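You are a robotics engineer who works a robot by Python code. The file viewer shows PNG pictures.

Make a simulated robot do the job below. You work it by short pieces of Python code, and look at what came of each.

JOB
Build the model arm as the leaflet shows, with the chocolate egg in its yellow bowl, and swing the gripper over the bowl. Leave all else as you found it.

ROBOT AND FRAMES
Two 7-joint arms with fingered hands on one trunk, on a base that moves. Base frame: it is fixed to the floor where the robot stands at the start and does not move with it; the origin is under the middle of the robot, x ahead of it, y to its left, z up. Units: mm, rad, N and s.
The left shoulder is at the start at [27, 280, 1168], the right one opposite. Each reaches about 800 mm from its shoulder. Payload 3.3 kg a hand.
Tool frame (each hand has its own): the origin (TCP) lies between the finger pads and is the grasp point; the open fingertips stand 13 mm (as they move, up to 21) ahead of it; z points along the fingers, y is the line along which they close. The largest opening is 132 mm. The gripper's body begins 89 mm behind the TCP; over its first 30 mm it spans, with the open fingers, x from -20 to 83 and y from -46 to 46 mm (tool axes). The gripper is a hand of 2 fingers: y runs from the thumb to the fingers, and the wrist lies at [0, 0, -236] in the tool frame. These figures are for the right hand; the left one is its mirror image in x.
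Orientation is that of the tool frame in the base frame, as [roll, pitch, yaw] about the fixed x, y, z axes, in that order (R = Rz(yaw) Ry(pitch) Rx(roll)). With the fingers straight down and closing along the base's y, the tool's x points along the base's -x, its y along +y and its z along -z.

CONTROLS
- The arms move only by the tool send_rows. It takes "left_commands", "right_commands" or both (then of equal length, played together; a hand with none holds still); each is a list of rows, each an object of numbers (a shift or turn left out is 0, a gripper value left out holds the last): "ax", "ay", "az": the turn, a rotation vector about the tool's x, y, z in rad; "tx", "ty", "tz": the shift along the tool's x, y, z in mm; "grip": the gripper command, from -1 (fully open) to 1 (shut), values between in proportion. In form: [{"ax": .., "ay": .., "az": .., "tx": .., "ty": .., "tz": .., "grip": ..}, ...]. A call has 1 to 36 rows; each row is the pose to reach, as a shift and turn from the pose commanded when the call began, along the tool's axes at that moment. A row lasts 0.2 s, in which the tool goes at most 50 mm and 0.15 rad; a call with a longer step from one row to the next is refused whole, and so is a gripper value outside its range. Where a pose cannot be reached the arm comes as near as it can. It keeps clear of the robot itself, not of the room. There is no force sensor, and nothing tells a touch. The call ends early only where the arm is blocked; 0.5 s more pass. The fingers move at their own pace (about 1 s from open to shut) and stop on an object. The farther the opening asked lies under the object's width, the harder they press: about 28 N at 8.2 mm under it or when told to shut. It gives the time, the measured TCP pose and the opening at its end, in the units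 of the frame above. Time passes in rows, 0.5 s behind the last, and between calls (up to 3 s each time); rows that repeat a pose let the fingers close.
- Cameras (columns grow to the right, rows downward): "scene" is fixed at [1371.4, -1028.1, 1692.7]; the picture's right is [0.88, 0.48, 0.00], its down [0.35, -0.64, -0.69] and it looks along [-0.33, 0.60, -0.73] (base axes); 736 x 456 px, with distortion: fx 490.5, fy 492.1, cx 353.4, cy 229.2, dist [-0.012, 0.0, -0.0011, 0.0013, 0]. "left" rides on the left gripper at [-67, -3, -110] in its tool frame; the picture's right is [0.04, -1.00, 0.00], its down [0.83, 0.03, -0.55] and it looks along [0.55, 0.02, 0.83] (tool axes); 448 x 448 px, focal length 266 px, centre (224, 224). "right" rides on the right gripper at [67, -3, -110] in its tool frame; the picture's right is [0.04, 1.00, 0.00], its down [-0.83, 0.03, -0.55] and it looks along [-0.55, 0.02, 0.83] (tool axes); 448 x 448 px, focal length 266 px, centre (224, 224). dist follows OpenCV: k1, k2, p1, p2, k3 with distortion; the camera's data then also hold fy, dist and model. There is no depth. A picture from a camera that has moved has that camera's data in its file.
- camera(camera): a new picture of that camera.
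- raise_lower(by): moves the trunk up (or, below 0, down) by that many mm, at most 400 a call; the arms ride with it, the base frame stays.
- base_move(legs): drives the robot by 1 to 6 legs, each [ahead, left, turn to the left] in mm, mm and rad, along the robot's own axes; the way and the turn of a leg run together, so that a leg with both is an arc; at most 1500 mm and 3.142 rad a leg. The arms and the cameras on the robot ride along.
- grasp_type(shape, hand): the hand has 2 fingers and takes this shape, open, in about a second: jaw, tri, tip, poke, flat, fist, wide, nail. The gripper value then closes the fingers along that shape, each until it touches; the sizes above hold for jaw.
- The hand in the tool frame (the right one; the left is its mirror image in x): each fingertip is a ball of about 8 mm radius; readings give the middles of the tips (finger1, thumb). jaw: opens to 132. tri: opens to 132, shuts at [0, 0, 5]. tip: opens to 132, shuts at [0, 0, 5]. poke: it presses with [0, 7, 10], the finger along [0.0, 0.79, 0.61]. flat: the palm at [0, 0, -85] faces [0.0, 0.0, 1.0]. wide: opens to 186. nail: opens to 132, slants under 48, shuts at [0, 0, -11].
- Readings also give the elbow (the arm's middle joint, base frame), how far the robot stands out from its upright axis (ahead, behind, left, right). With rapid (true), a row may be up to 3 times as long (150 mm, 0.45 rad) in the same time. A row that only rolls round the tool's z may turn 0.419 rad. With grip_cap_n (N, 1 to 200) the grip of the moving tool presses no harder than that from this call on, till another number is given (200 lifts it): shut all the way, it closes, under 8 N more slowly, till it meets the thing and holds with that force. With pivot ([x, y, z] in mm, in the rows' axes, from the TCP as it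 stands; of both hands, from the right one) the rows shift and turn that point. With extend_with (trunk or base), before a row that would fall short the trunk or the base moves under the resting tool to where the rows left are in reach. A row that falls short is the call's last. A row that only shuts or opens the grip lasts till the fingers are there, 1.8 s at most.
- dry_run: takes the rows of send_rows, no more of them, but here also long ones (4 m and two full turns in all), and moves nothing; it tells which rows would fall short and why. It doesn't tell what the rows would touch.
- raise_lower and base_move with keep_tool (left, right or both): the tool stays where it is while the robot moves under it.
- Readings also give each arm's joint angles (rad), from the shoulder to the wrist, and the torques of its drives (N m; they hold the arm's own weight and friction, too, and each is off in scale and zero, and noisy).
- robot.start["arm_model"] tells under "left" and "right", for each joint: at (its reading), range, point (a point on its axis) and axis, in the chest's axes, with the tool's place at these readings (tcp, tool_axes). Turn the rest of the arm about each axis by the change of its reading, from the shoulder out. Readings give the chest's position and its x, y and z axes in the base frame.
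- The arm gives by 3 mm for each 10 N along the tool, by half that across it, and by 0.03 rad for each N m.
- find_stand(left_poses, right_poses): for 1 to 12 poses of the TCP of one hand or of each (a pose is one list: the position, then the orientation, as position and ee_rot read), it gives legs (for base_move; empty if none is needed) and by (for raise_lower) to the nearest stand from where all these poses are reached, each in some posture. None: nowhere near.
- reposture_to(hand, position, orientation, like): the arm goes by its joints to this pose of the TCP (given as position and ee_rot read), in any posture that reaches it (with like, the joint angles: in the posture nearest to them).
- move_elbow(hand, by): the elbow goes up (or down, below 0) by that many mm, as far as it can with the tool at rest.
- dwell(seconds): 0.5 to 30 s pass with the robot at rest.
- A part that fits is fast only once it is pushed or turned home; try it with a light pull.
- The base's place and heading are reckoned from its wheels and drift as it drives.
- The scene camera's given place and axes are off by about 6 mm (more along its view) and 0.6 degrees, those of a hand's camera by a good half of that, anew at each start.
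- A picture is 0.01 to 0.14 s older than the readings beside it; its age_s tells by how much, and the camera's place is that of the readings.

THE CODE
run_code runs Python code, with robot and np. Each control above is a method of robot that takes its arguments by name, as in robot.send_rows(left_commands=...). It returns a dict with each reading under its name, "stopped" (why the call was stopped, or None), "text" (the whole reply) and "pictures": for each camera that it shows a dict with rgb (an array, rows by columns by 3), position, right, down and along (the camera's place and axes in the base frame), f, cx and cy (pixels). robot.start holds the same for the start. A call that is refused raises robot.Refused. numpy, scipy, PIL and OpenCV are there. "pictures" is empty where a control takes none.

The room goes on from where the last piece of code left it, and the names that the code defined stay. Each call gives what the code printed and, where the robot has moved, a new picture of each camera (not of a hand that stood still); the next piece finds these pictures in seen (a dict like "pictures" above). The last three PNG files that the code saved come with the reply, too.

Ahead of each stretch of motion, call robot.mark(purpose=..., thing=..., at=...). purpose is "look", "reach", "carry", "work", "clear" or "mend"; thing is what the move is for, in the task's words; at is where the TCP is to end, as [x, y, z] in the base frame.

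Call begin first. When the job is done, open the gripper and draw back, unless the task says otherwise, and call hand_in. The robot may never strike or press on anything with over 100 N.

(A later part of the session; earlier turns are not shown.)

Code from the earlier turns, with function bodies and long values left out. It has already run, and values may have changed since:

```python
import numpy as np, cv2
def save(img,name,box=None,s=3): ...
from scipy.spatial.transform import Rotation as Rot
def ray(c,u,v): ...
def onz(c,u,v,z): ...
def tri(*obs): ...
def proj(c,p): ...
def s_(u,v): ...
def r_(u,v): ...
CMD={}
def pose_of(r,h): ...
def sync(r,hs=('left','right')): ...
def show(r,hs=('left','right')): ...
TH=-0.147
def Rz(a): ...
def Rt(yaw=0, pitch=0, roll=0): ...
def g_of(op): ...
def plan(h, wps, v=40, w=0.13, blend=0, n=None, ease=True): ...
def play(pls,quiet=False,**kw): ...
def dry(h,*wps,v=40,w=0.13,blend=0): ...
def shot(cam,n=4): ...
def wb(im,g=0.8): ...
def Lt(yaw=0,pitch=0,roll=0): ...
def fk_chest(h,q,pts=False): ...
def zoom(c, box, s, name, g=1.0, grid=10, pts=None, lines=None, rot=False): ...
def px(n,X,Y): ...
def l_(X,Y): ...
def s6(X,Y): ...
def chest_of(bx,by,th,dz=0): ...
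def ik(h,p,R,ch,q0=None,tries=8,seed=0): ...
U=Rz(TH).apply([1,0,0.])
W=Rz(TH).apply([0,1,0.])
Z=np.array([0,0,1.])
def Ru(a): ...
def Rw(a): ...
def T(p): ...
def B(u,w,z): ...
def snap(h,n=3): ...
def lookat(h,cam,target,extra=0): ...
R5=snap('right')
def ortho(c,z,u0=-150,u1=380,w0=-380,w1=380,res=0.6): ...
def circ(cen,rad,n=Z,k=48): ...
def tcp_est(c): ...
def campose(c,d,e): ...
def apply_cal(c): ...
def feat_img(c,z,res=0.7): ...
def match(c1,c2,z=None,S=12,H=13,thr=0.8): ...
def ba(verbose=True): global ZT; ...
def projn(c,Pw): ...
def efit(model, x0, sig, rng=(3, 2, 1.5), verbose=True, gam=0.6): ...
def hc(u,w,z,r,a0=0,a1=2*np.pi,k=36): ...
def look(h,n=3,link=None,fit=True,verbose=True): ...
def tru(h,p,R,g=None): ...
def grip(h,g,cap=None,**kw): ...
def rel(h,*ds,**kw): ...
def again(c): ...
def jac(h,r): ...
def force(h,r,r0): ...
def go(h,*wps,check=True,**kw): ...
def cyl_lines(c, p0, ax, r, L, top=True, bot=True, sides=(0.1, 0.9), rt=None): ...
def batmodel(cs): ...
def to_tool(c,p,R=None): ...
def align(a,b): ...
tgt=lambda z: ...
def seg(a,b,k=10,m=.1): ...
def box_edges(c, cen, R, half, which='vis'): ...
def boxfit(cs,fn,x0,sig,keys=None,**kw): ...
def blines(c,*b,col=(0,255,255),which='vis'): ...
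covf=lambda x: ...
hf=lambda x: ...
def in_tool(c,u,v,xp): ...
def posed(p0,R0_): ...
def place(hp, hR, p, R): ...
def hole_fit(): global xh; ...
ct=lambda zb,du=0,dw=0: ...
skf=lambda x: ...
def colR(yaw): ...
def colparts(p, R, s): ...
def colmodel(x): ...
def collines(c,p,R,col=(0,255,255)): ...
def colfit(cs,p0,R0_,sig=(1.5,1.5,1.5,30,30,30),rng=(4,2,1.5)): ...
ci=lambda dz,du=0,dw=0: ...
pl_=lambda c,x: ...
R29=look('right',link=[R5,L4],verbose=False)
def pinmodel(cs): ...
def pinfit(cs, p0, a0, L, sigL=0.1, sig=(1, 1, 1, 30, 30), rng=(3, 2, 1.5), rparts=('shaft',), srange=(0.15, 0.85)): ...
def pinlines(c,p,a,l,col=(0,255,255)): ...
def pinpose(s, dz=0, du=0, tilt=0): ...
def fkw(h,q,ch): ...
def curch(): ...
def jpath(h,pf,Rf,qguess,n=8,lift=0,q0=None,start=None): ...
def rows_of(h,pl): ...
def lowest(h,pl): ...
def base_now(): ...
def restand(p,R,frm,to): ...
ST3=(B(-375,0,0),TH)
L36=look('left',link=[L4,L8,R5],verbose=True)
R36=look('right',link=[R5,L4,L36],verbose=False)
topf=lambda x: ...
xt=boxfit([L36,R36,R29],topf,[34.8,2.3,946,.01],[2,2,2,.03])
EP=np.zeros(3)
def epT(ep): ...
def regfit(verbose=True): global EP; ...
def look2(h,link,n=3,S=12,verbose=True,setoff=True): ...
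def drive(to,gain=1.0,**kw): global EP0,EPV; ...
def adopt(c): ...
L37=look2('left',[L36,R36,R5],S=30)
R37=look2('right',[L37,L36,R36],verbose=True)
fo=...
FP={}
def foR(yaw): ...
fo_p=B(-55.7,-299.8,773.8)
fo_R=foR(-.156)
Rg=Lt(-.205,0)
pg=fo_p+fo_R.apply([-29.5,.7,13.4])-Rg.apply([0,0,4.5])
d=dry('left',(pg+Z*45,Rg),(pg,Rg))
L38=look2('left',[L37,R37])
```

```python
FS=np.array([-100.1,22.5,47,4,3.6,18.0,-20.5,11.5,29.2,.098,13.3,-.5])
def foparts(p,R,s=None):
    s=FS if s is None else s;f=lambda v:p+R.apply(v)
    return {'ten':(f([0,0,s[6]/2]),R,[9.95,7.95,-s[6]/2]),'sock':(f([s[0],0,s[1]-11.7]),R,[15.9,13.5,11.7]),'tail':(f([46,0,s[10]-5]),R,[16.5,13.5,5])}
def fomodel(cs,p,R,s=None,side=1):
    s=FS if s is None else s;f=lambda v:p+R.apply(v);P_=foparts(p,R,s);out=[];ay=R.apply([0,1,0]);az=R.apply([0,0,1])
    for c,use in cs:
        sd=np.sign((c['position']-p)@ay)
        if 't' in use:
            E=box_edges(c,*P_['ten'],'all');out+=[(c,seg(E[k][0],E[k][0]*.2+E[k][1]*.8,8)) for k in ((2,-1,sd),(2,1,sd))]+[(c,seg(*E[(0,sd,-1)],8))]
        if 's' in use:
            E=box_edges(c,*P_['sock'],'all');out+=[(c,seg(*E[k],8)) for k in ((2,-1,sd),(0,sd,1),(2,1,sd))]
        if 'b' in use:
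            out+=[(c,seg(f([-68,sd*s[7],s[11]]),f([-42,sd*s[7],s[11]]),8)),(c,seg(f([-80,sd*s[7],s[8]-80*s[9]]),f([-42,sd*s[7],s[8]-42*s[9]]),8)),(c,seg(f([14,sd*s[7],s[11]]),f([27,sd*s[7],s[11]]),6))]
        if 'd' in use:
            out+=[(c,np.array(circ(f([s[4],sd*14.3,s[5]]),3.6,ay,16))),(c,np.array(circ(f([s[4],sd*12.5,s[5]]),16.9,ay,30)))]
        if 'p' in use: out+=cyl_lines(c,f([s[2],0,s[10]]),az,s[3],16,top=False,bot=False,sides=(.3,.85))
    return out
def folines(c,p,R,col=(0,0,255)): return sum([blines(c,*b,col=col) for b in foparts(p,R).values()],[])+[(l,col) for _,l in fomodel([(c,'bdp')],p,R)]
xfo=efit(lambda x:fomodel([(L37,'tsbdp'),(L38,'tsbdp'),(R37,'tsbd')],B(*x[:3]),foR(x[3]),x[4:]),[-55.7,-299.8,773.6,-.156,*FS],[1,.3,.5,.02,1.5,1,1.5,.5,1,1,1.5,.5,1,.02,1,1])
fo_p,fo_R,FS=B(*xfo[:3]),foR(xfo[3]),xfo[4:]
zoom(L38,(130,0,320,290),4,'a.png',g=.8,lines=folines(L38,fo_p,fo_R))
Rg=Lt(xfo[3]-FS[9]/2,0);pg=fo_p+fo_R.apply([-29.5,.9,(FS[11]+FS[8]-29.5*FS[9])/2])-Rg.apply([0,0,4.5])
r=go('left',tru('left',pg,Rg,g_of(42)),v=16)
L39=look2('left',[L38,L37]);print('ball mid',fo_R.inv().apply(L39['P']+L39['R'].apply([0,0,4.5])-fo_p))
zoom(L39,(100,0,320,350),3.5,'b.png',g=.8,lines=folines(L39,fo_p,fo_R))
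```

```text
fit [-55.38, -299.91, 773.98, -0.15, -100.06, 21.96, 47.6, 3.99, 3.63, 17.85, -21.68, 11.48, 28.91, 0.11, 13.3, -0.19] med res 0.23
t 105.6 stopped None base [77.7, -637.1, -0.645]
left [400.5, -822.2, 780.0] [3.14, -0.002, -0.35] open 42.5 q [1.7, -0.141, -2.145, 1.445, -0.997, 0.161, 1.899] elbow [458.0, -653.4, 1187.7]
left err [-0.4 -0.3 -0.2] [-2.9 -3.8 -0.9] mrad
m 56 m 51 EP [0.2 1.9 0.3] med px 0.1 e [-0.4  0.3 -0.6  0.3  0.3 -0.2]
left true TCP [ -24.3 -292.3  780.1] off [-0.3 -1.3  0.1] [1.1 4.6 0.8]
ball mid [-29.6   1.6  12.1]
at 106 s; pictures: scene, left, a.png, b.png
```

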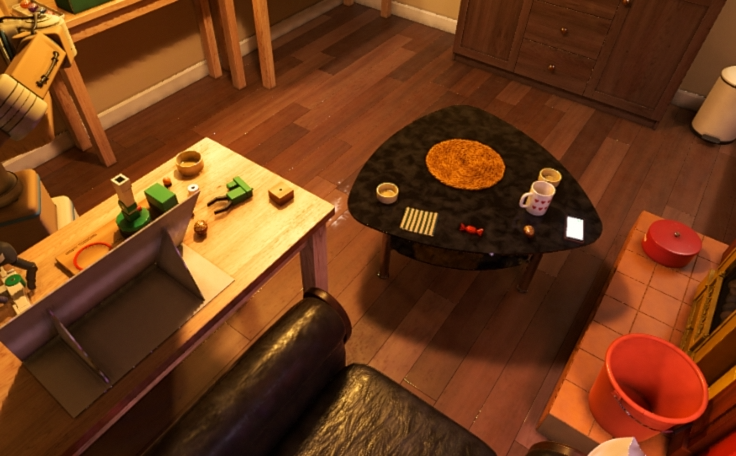

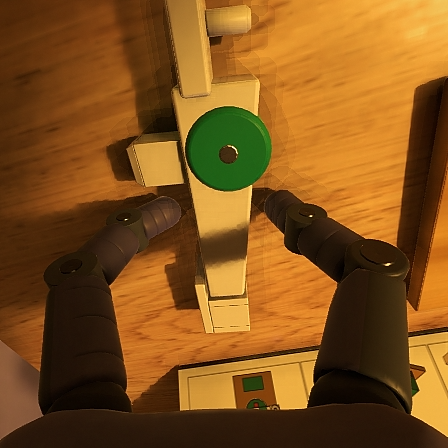

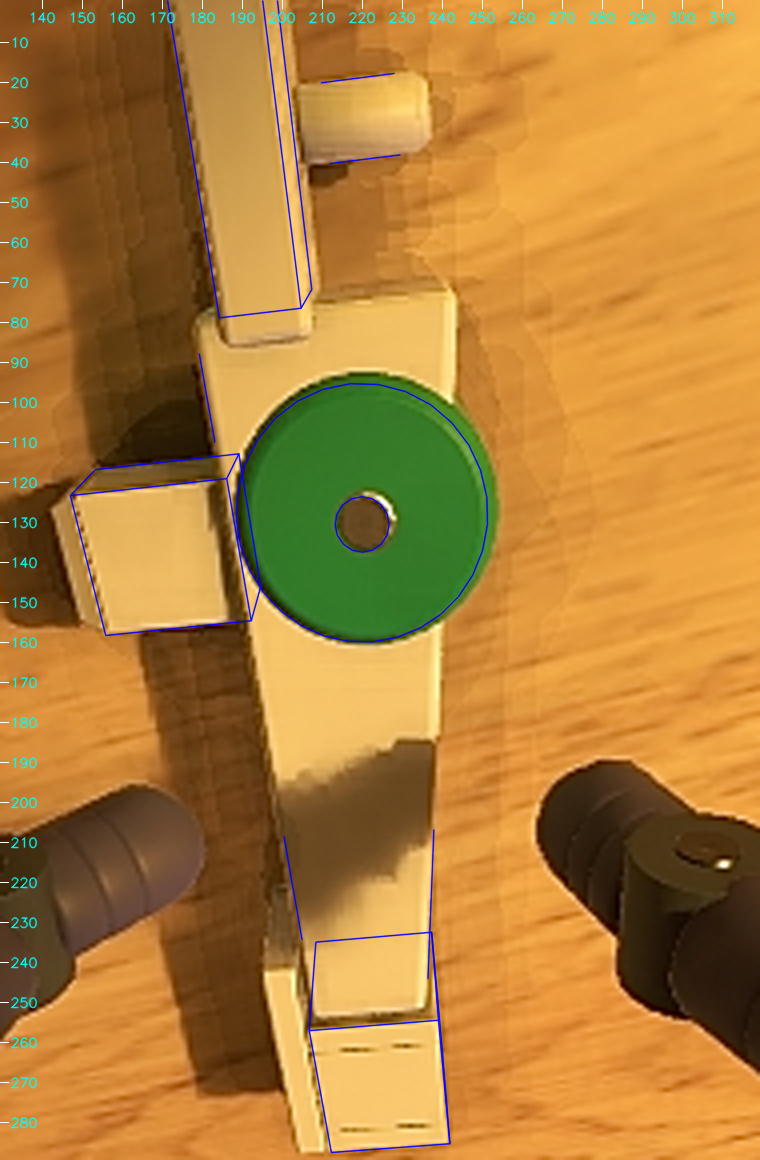

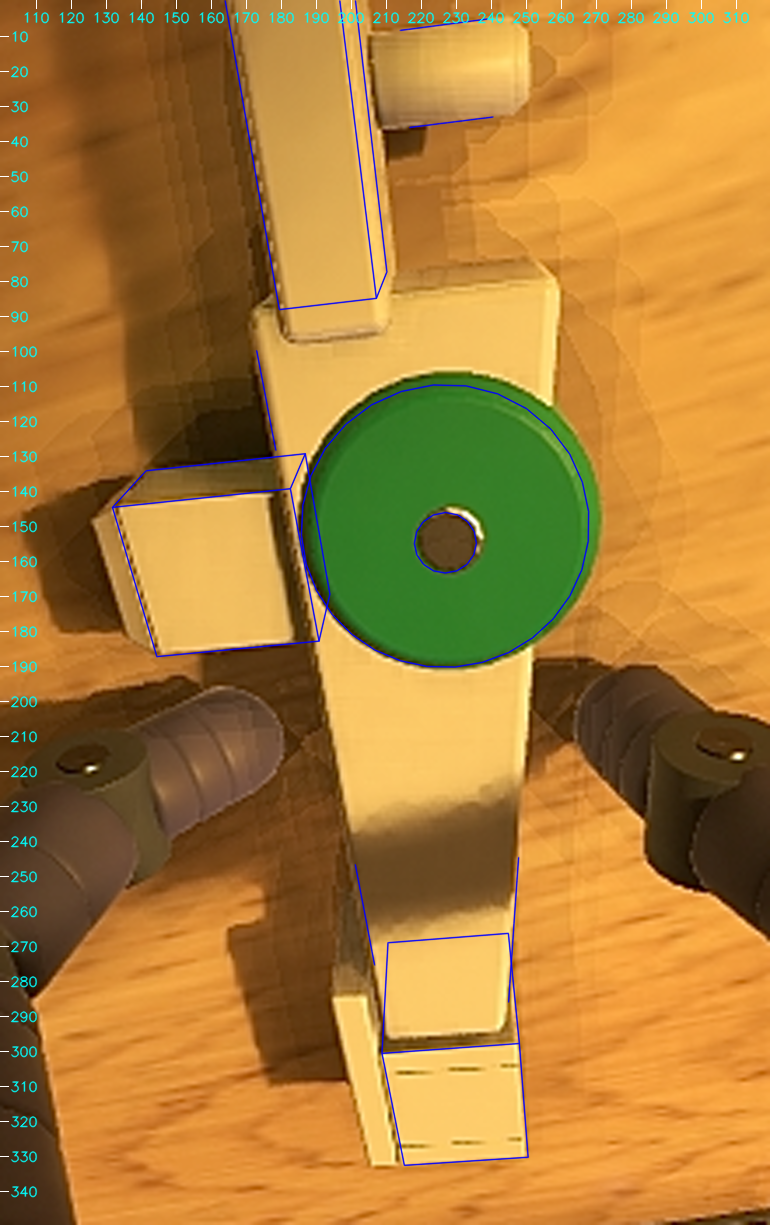

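```python
FS[4]+=.6;FS[5]+=.5
import inspect
_fm=fomodel
def fomodel(cs,p,R,s=None):
    s=FS if s is None else s;out=_fm([(c,u.replace('d','')) for c,u in cs],p,R,s);ay=R.apply([0,1,0])
    for c,u in cs:
        if 'd' in u: sd=np.sign((c['position']-p)@ay);out.append((c,np.array(circ(p+R.apply([s[4],sd*12.5,s[5]]),17.6,ay,30))))
    return out
xfo=efit(lambda x:fomodel([(L37,'tsbdp'),(L38,'tsbdp'),(L39,'tsbdp'),(R37,'tsbd')],B(*x[:3]),foR(x[3]),x[4:]),[*xfo[:4],*FS],[1,.3,.5,.02,1.5,1,1.5,.5,1,1,1.5,.5,1,.02,1,1],rng=(2,1.5))
fo_p,fo_R,FS=B(*xfo[:3]),foR(xfo[3]),xfo[4:]
r=grip('left',1,28)
L40=look2('left',[L39],verbose=False)
def fofit(cs,p0,R0_,sig=(1.5,1.5,1.5,25,25,25),rng=(4,2,1.5)):
    pf=posed(p0,R0_);return pf(efit(lambda x:fomodel(cs,*pf(x)),np.zeros(6),sig,rng=rng))
pb,Rb_=fofit([(L40,'tsbdp')],fo_p,fo_R,sig=(1,2,.5,15,15,25),rng=(6,3,1.5));fo_hp,fo_hR=to_tool(L40,pb,Rb_)
zoom(L40,(100,0,320,350),3,'b.png',g=.8,lines=folines(L40,pb,Rb_))
TOP=(B(xt[0],xt[1],xt[2]),Rz(TH+.012))
pf3,Rf3=place(fo_hp,fo_hR,TOP[0]+Z*72,TOP[1]);print(T(pf3))
def base_world():
    p,t=base_now();Q,tt=epT(EP);return Q.apply(p)+tt,t+EP[2]*1e-3
pf2,Rf2=restand(pf3,Rf3,ST3,base_world());print(T(pf2))
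p,R=CMD['left']
jp=jpath('left',pf2,Rf2,[1.07,.76,-1.57,1.82,0,.52,-2.11])
ts=np.arange(1,9)/8;s0=p+Z*55
wps=[(s0,R)]+[(s0+(pf2-s0)*t+Z*(pf2[2]-s0[2])*(min(1,1.8*t)-t),R_) for t,(_,R_) in zip(ts,jp)]
d=dry('left',*wps,blend=.7);pl_2=plan('left',wps,40,.135,.7);print(len(pl_2));print(lowest('left',pl_2)[::3])
for p_,R_,g in pl_2[::3]: print(T(p_),'wrist',T(p_-R_.apply([0,0,236])),'cam',T(p_+R_.apply([-85,0,-110])),'nose',T(p_+R_.apply(fo_hp+fo_hR.apply([-116,0,10]))))
```

```text
fit [-55.36, -299.92, 773.79, -0.14, -100.23, 21.69, 47.6, 3.99, 3.99, 18.49, -20.97, 11.72, 28.78, 0.11, 13.3, -0.29] med res 0.23
t 106.9 stopped None base [77.7, -637.1, -0.645]
left [399.8, -822.2, 779.5] [3.14, -0.002, -0.35] open 23.1 q [1.698, -0.143, -2.147, 1.442, -0.995, 0.161, 1.899] elbow [457.4, -653.1, 1189.1]
left err [-1.1 -0.3 -0.7] [-2.9 -3.8 -0.9] mrad
tips [[-0.3, 19.9, 4.8], [0.7, -17.0, 4.1]]
fit [-0.67, -2.29, 0.19, 7.88, -7.89, -6.96] med res 0.25
[   4.5    7.2 1032.2]
[ -34.1 -331.2 1032.2]
q0 [1.7, -0.14, -2.15, 1.44, -1.0, 0.16, 1.9] q1 [1.16, 0.81, -1.49, 1.9, -0.07, 0.46, -2.03] err 0.0
every row is in reach
left fingertips at the last pose, as now bent (base frame): [[384.0, -863.0, 1012.0], [383.0, -861.0, 1049.0]]
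33
[[ -24.4 -293.6  786.1]
 [ -26.6 -297.4  846.4]
 [ -29.8 -302.5  882.6]
 [ -32.6 -307.7  919.6]
 [ -35.1 -313.   957. ]
 [ -36.9 -318.5  994.3]
 [  58.  -206.1 1009.6]
 [  73.4 -230.1  999.5]
 [  85.7 -253.8  996. ]
 [ -23.3 -264.9  998.1]
 [ -14.1 -279.6  986.1]]
[ -24.4 -293.6  800.1] wrist [ -23.8 -293.7 1036.1] cam [-107.4 -276.6  910.3] nose [  60.1 -310.8  795.3]
[ -25.1 -296.3  860.2] wrist [   1.6 -278.2 1094. ] cam [ -88.8 -250.5  975. ] nose [  51.7 -334.5  849.8]
[ -26.  -300.1  895.9] wrist [  36.9 -259.2 1119.6] cam [ -54.8 -219.2 1005.2] nose [  31.8 -363.5  886.4]
[ -27.  -303.9  931.8] wrist [  67.9 -238.9 1137.9] cam [ -18.4 -196.8 1020. ] nose [   7.4 -383.   935.7]
[ -28.  -307.7  967.8] wrist [  92.  -217.5 1149.9] cam [  14.4 -187.3 1022.8] nose [ -16.5 -389.   994.5]
[ -29.  -311.5 1003.5] wrist [ 104.3 -193.7 1158.6] cam [  38.5 -191.3 1021.7] nose [ -36.9 -380.  1055.4]
[ -29.9 -315.2 1024.2] wrist [ 109.6 -172.8 1150.5] cam [  57.2 -207.6 1012.1] nose [ -55.  -359.9 1093.7]
[ -30.9 -318.9 1032.2] wrist [ 109.  -155.3 1128.9] cam [  72.1 -230.5 1002.1] nose [ -71.8 -334.5 1106.6]
[ -31.8 -322.5 1032.2] wrist [ 103.9 -141.5 1099.3] cam [  83.8 -253.3  998.3] nose [ -87.5 -310.7 1097.1]
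[ -32.7 -326.1 1032.2] wrist [  93.9 -130.9 1071.6] cam [  91.6 -268.9 1008. ] nose [-101.4 -295.6 1074.7]
[ -33.6 -329.5 1032.2] wrist [  80.3 -123.4 1047.8] cam [  93.5 -273.5 1027.5] nose [-110.9 -292.9 1044.2]
at 107 s; pictures: scene, left, b.png
```

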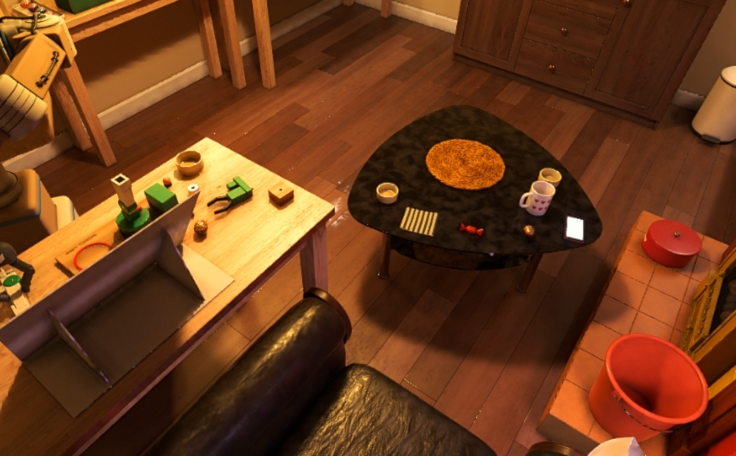

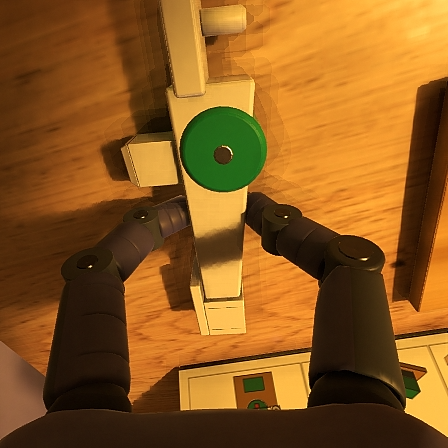

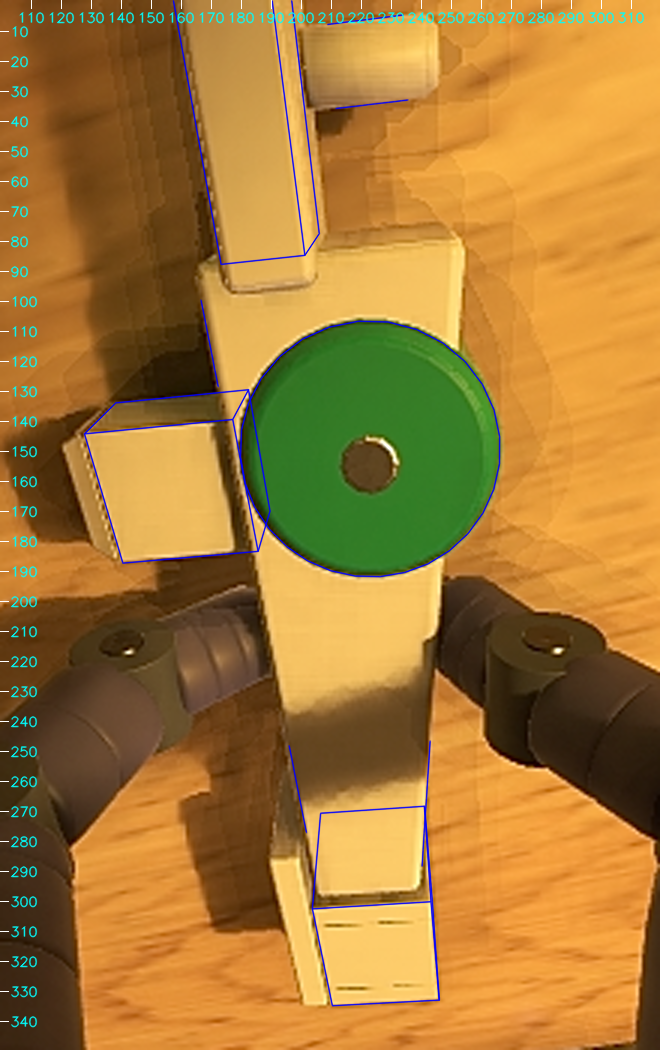

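```python
robot.mark(purpose='carry',thing='forearm',at=(pf3-Z*72).tolist())
r=go('left',*wps,v=40,w=.135,blend=.7)
assert np.linalg.norm(pose_of(r,'left')[0]-pf2)<10
c=shot('left');print('in-hand change',np.abs(c['rgb'][110:190,185:262].astype(float)-L40['rgb'][110:190,185:262]).mean())
r=drive(ST3,1.0)
R41=look2('right',[R36,L36,R5],S=24);adopt(R41)
L41=look2('left',[L36,R36,L37],S=16);adopt(L41)
pa,Ra=L41['P']+L41['R'].apply(fo_hp),L41['R']*fo_hR
zoom(L41,(0,0,320,350),3.5,'a.png',g=.8,lines=folines(L41,pa,Ra)+blines(L41,*topf(xt)));zoom(R41,(120,170,350,340),5,'b.png',g=.7,lines=folines(R41,pa,Ra)+blines(R41,*topf(xt)))
```

```text
t 113.9 stopped None base [77.7, -637.1, -0.645]
left [386.6, -858.2, 1032.9] [-1.578, 0.052, 2.513] open 23.1 q [1.581, 0.723, -2.166, 1.887, 0.48, 0.433, -1.845] elbow [561.4, -433.5, 1153.7]
left err [ 0.8 -0.5  0.7] [-2.   0.5  0.4] mrad
in-hand change 24.92570346320346
leg [-42.375, 150.622, 0.498]
t 115.8 stopped None base [100.9, -483.8, -0.148]
left [474.6, -528.9, 1032.2] [-1.581, 0.048, 3.009] open 23.1 q [1.58, 0.723, -2.166, 1.887, 0.48, 0.433, -1.843] elbow [425.2, -70.9, 1155.6]
right [400.6, -653.1, 984.1] [3.138, 0.689, -2.109] open 131.9 q [2.121, 0.916, -1.974, 2.484, -0.696, -0.059, 0.398] elbow [229.8, -1003.1, 1266.2]
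m 39 m 48 m 40 EP [-0.5 -0.4  1.1] med px 0.13 e [-0.  -0.   0.5  0.1  0.2  0. ]
m 29 m 47 m 36 EP [-0.6 -0.3  0.7] med px 0.1 e [-0.  -0.   0.5 -0.3 -0.   0. ]
right true TCP [ -48.9 -127.1  985.7] off [-0.4  0.5 -1.6] [-0.1 -0.2 -0. ]
m 8 m 0 m 22 EP [-0.5  0.3  1.3] med px 0.1 e [ 0.1  0.5 -0.2  0.7 -0.2  0.5]
m 9 m 0 m 28 EP [-0.4  0.3  1.2] med px 0.1 e [ 0.2  0.5 -0.1  0.7 -0.2  0.4]
left true TCP [   5.6    7.2 1031.6] off [ 0.  -0.2  0.6] [ 0.3  0.4 -1.7]
at 116 s; pictures: scene, right, left, a.png, b.png
```

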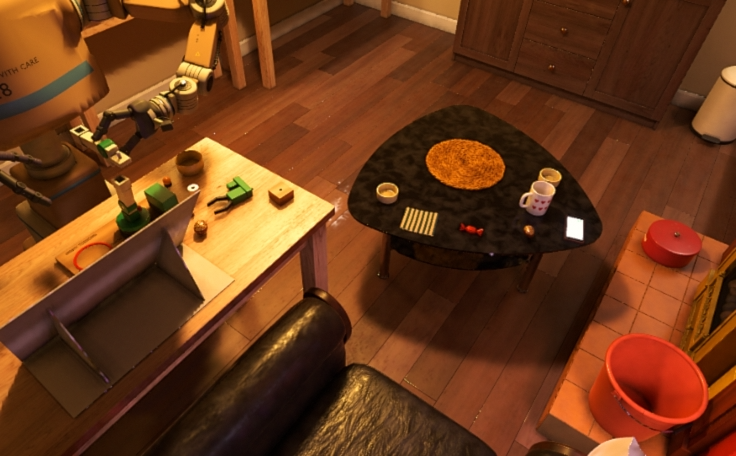

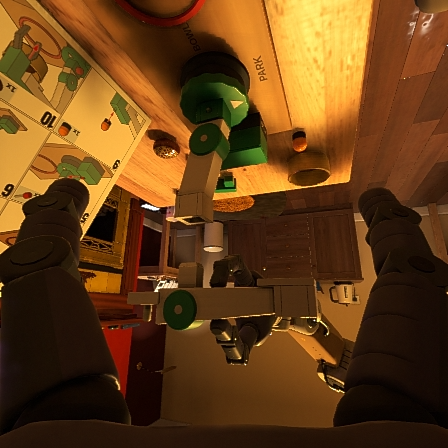

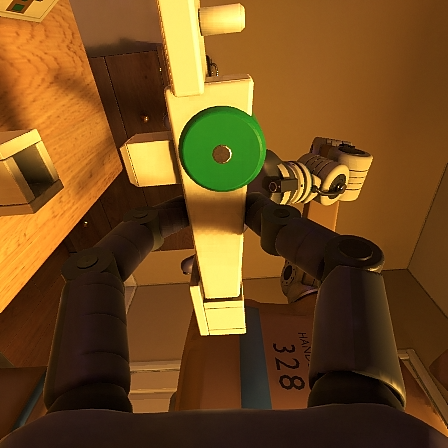

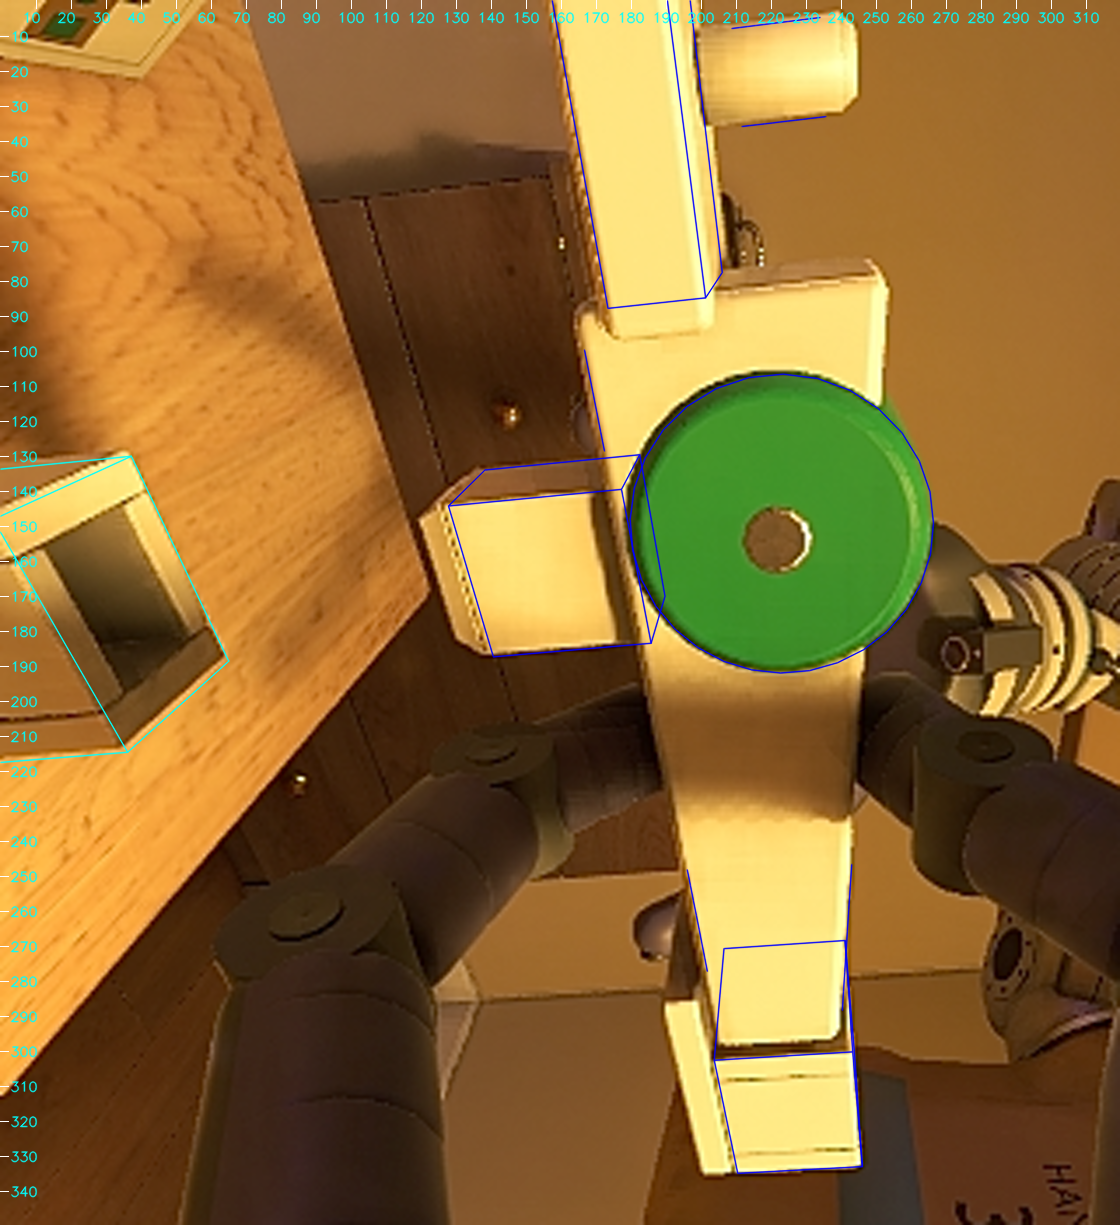

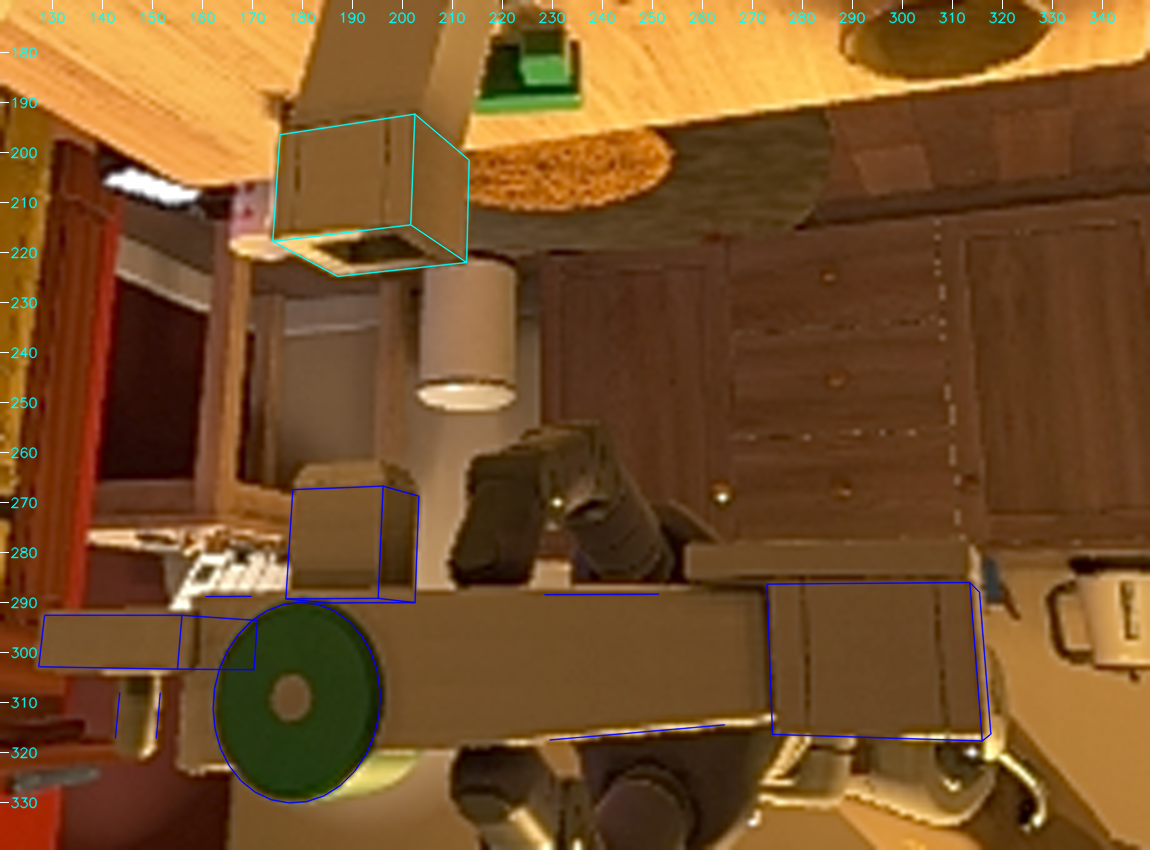

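```python
xt=boxfit([L36,R36,R29,R41],topf,xt,[2,2,2,.03],rng=(2,1.5));TOP=(B(xt[0],xt[1],xt[2]),Rz(TH+.013))
pb,Rb_=fofit([(L41,'tsbdp'),(R41,'tsbdp')],pa,Ra);fo_hp,fo_hR=to_tool(L41,pb,Rb_)
fi=lambda dz,du=0,dw=0:tru('left',*place(fo_hp,fo_hR,TOP[0]+Z*dz+U*du+W*dw,TOP[1]))
dry('left',fi(31),fi(-5))
r=go('left',fi(31),v=16);r0=r
L42=look2('left',[L36,L37],S=12);R42=look2('right',[R36,L36,R5],verbose=False)
pb,Rb_=fofit([(L42,'tsbdp'),(R42,'tsbdp')],L42['P']+L42['R'].apply(fo_hp),L42['R']*fo_hR)
x2=boxfit([L42,R42],topf,xt,[2,2,2,.01],rng=(2,1.5))
print('tenon tip rel top',T(pb+Rb_.apply([0,0,-21]))-x2[:3],'rot',(TOP[1].inv()*Rb_).as_rotvec()*1e3)
zoom(L42,(40,100,220,240),6,'a.png',g=.8,lines=folines(L42,pb,Rb_)+blines(L42,*topf(x2)));zoom(R42,(150,180,260,290),9,'b.png',g=.7,lines=folines(R42,pb,Rb_)+blines(R42,*topf(x2)))
```

```text
fit [34.58, 2.71, 945.78, 0.03] med res 0.24
fit [0.13, 0.04, -0.42, -6.28, 6.1, -2.5] med res 0.26
every row is in reach
left fingertips at the last pose, as now bent (base frame): [[474.0, -533.0, 935.0], [472.0, -533.0, 971.0]]
t 117.0 stopped None base [100.9, -484.3, -0.15]
left [473.6, -530.7, 991.3] [-1.585, 0.057, 3.008] open 23.1 q [1.477, 0.686, -2.176, 1.808, 0.511, 0.468, -1.911] elbow [428.9, -80.3, 1131.4]
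left err [ 0.3 -2.  -0.1] [-1.1  0.5 -5.3] mrad
m 35 m 43 EP [-0.8  0.9  1.7] med px 0.09 e [-0.4  0.9  0.6  0.   0.3  0.3]
left true TCP [  3.3   6.6 992.1] off [ 1.1  0.3 -0.7] [ 1.2 -2.2  3.3]
fit [0.05, -0.08, -0.1, 6.93, -0.47, -1.46] med res 0.25
fit [34.86, 2.5, 945.81, 0.03] med res 0.23
tenon tip rel top [-1.3 -0.4 10.5] rot [ 5.6  1.5 -4.8]
at 117 s; pictures: scene, left, a.png, b.png
```

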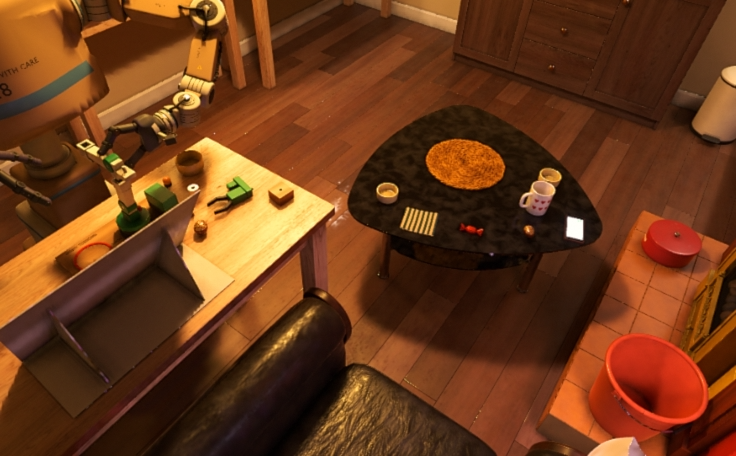

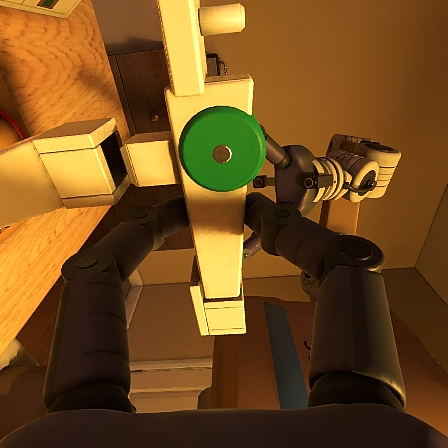

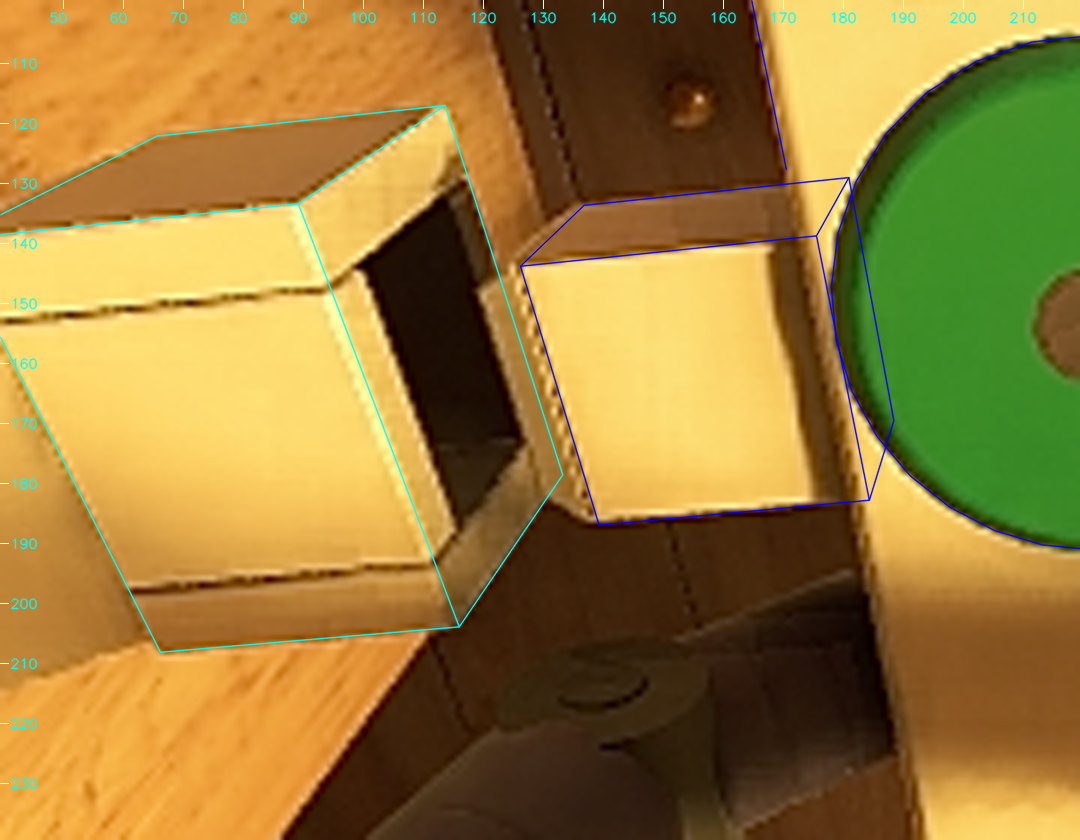

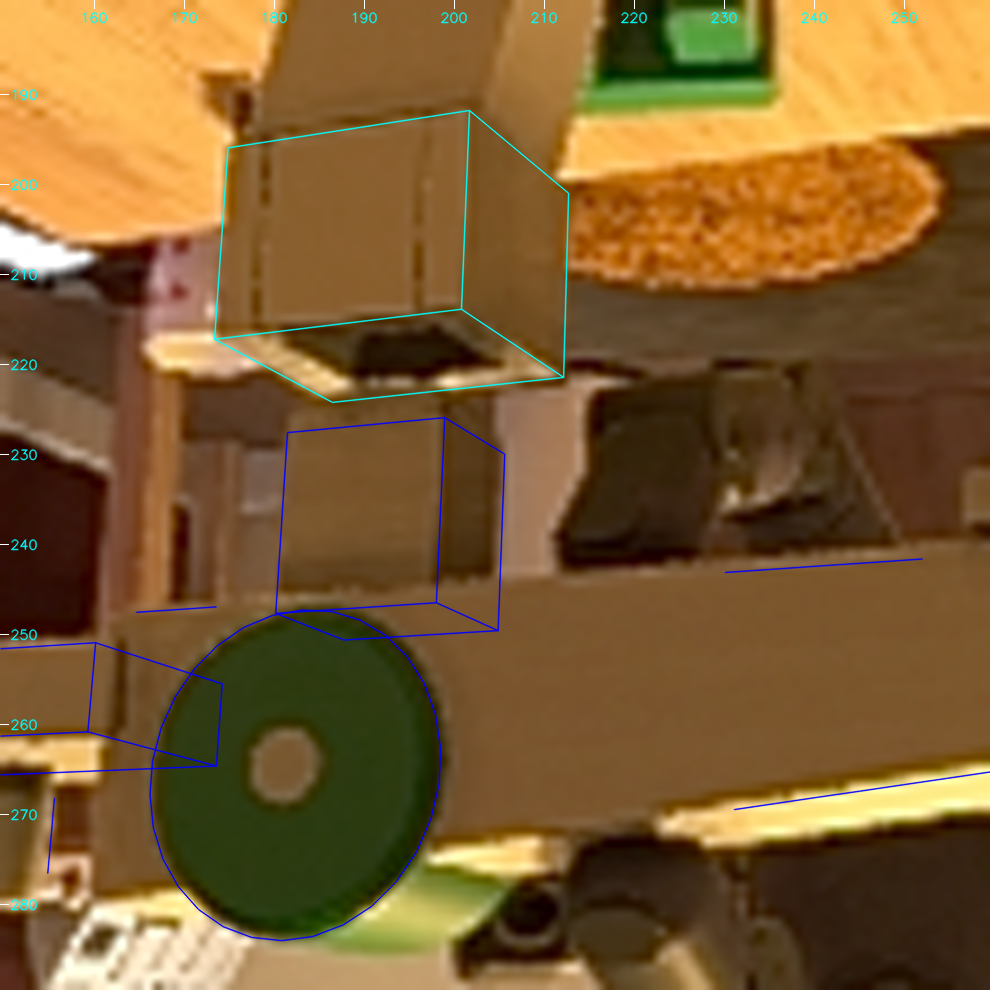

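```python
fo_hp,fo_hR=to_tool(L42,pb,Rb_);TOP=(B(*x2[:3]),Rz(TH+.018))
r=go('left',fi(26),fi(11),v=5,ease=False);force('left',r,r0)
c=shot('left');Rx=again(R42)
zoom(c,(60,100,240,240),4,'a.png',g=.8);zoom(Rx,(150,180,260,290),6,'b.png',g=.7)
```

```text
t 118.4 stopped None base [100.9, -484.2, -0.15]
left [474.0, -530.4, 971.5] [-1.578, 0.06, 3.021] open 23.1 q [1.412, 0.667, -2.175, 1.756, 0.539, 0.482, -1.943] elbow [425.8, -85.1, 1112.9]
left err [-0.6 -1.7  0.7] [-2.8 -0.9 -2.4] mrad
push force (u,w,z) [ 0.8 -0.4 -0.4]
at 118 s; pictures: scene, left, a.png, b.png
```

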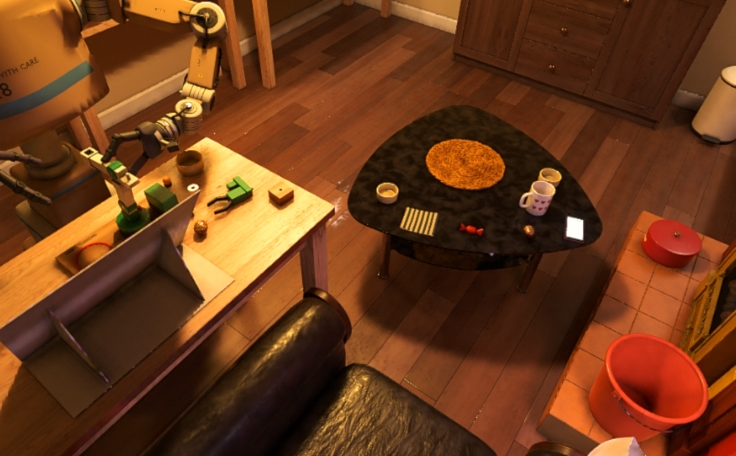

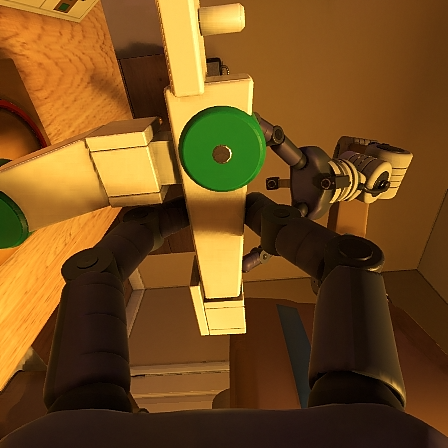

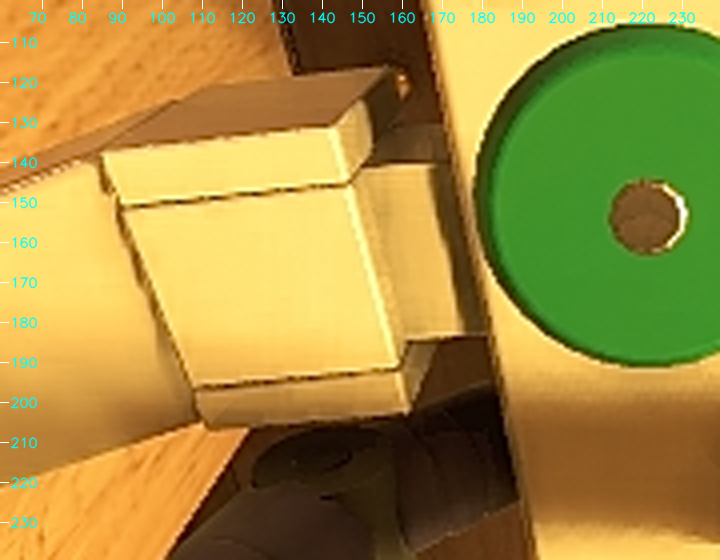

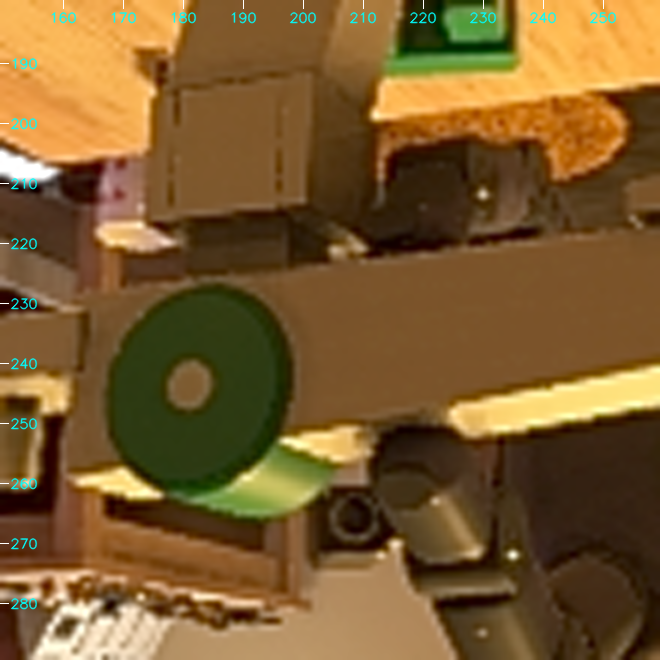

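```python
robot.mark(purpose='work',thing='forearm',at=fi(0)[0].tolist())
r0=r
r=go('left',fi(-3),v=5,ease=False);force('left',r,r0)
c=shot('left');Rx=again(R42)
zoom(c,(90,100,240,240),6,'a.png',g=.8);zoom(Rx,(150,180,260,270),8,'b.png',g=.7)
```

```text
t 119.3 stopped None base [100.9, -484.2, -0.15]
left [473.8, -530.5, 960.1] [-1.569, 0.063, 3.021] open 22.1 q [1.374, 0.653, -2.171, 1.719, 0.559, 0.503, -1.955] elbow [423.2, -92.6, 1106.7]
left err [-0.8 -1.8  3.3] [-12.1  -2.8  -3. ] mrad
push force (u,w,z) [-1.  -1.  -8.1]
at 119 s; pictures: scene, left, a.png, b.png
```

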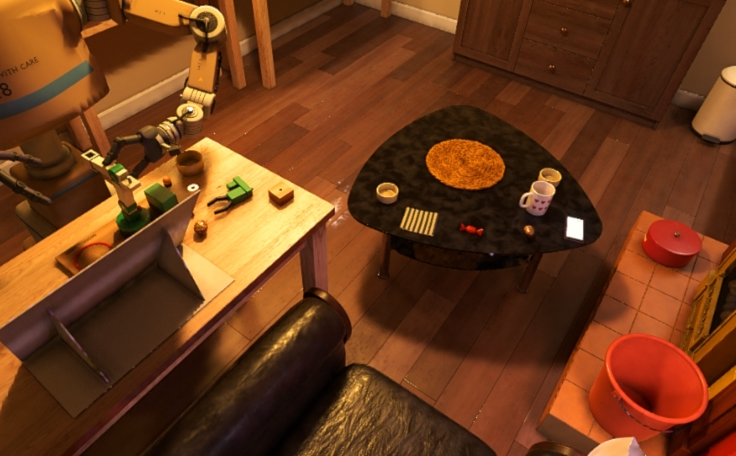

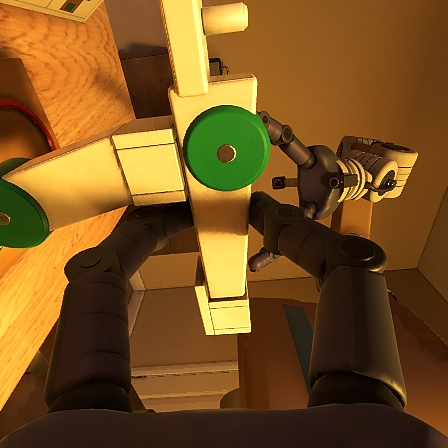

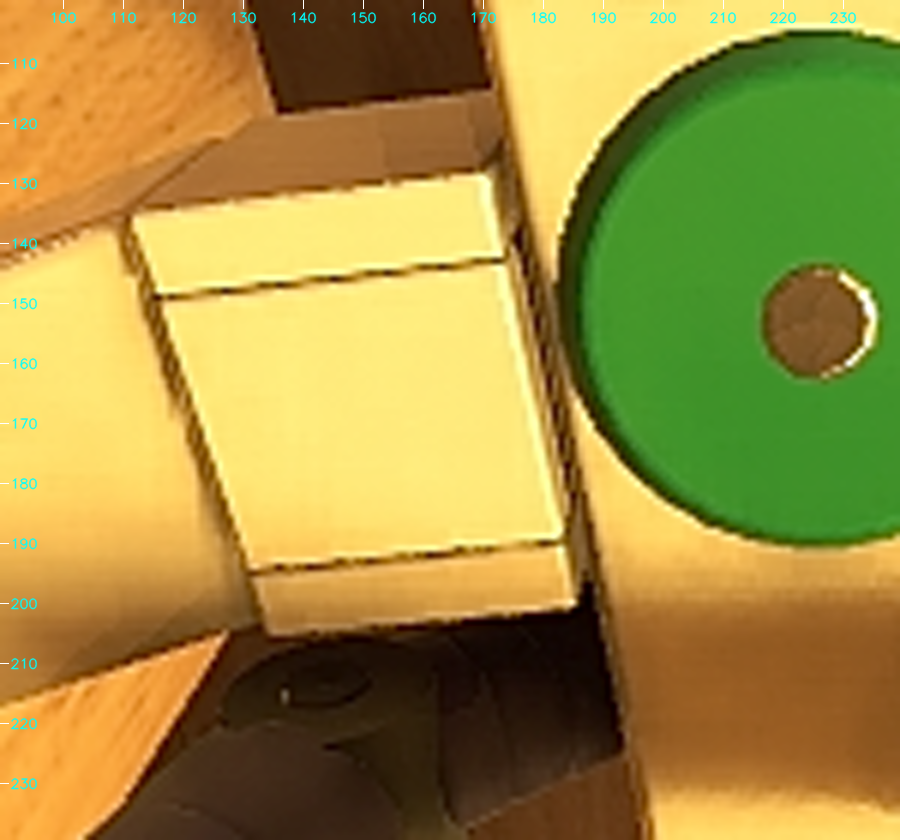

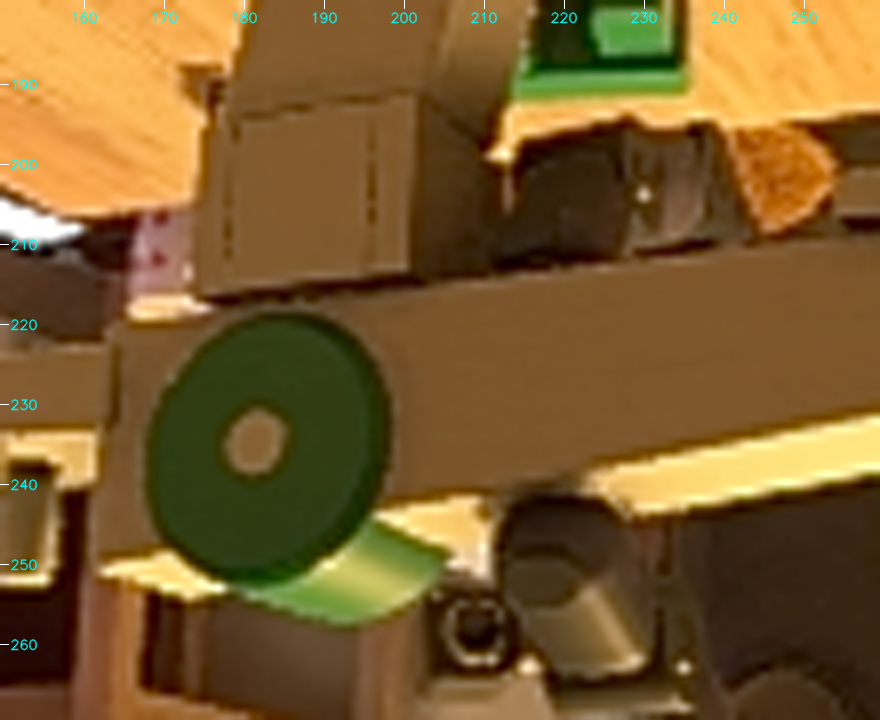

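```python
def gapinfo(c,label):
    zoom(c,(150,195,230,250),10,label,g=.6)
r=go('left',fi(-8),v=3,ease=False);force('left',r,r0);Rx=again(R42);gapinfo(Rx,'a.png')
r=go('left',fi(5),v=4,ease=False);force('left',r,r0);Ry=again(R42);gapinfo(Ry,'b.png')
c=shot('left');zoom(c,(90,100,240,240),5,'c.png',g=.8)
```

```text
t 120.0 stopped None base [100.9, -484.2, -0.15]
left [472.6, -529.3, 959.2] [-1.564, 0.064, 3.019] open 22.0 q [1.361, 0.648, -2.168, 1.703, 0.565, 0.513, -1.957] elbow [425.1, -89.4, 1102.5]
left err [-2.  -0.6  7.4] [-17.1  -3.2  -5.3] mrad
push force (u,w,z) [ -0.9  -2.3 -15. ]
t 121.0 stopped None base [100.9, -484.2, -0.15]
left [474.0, -529.8, 962.9] [-1.581, 0.057, 3.021] open 23.1 q [1.389, 0.663, -2.169, 1.74, 0.538, 0.49, -1.951] elbow [424.3, -84.5, 1107.4]
left err [-0.6 -1.1 -1.9] [ 0.5  1.7 -2.3] mrad
push force (u,w,z) [-0.1  1.6  6. ]
at 121 s; pictures: scene, a.png, b.png, c.png
```

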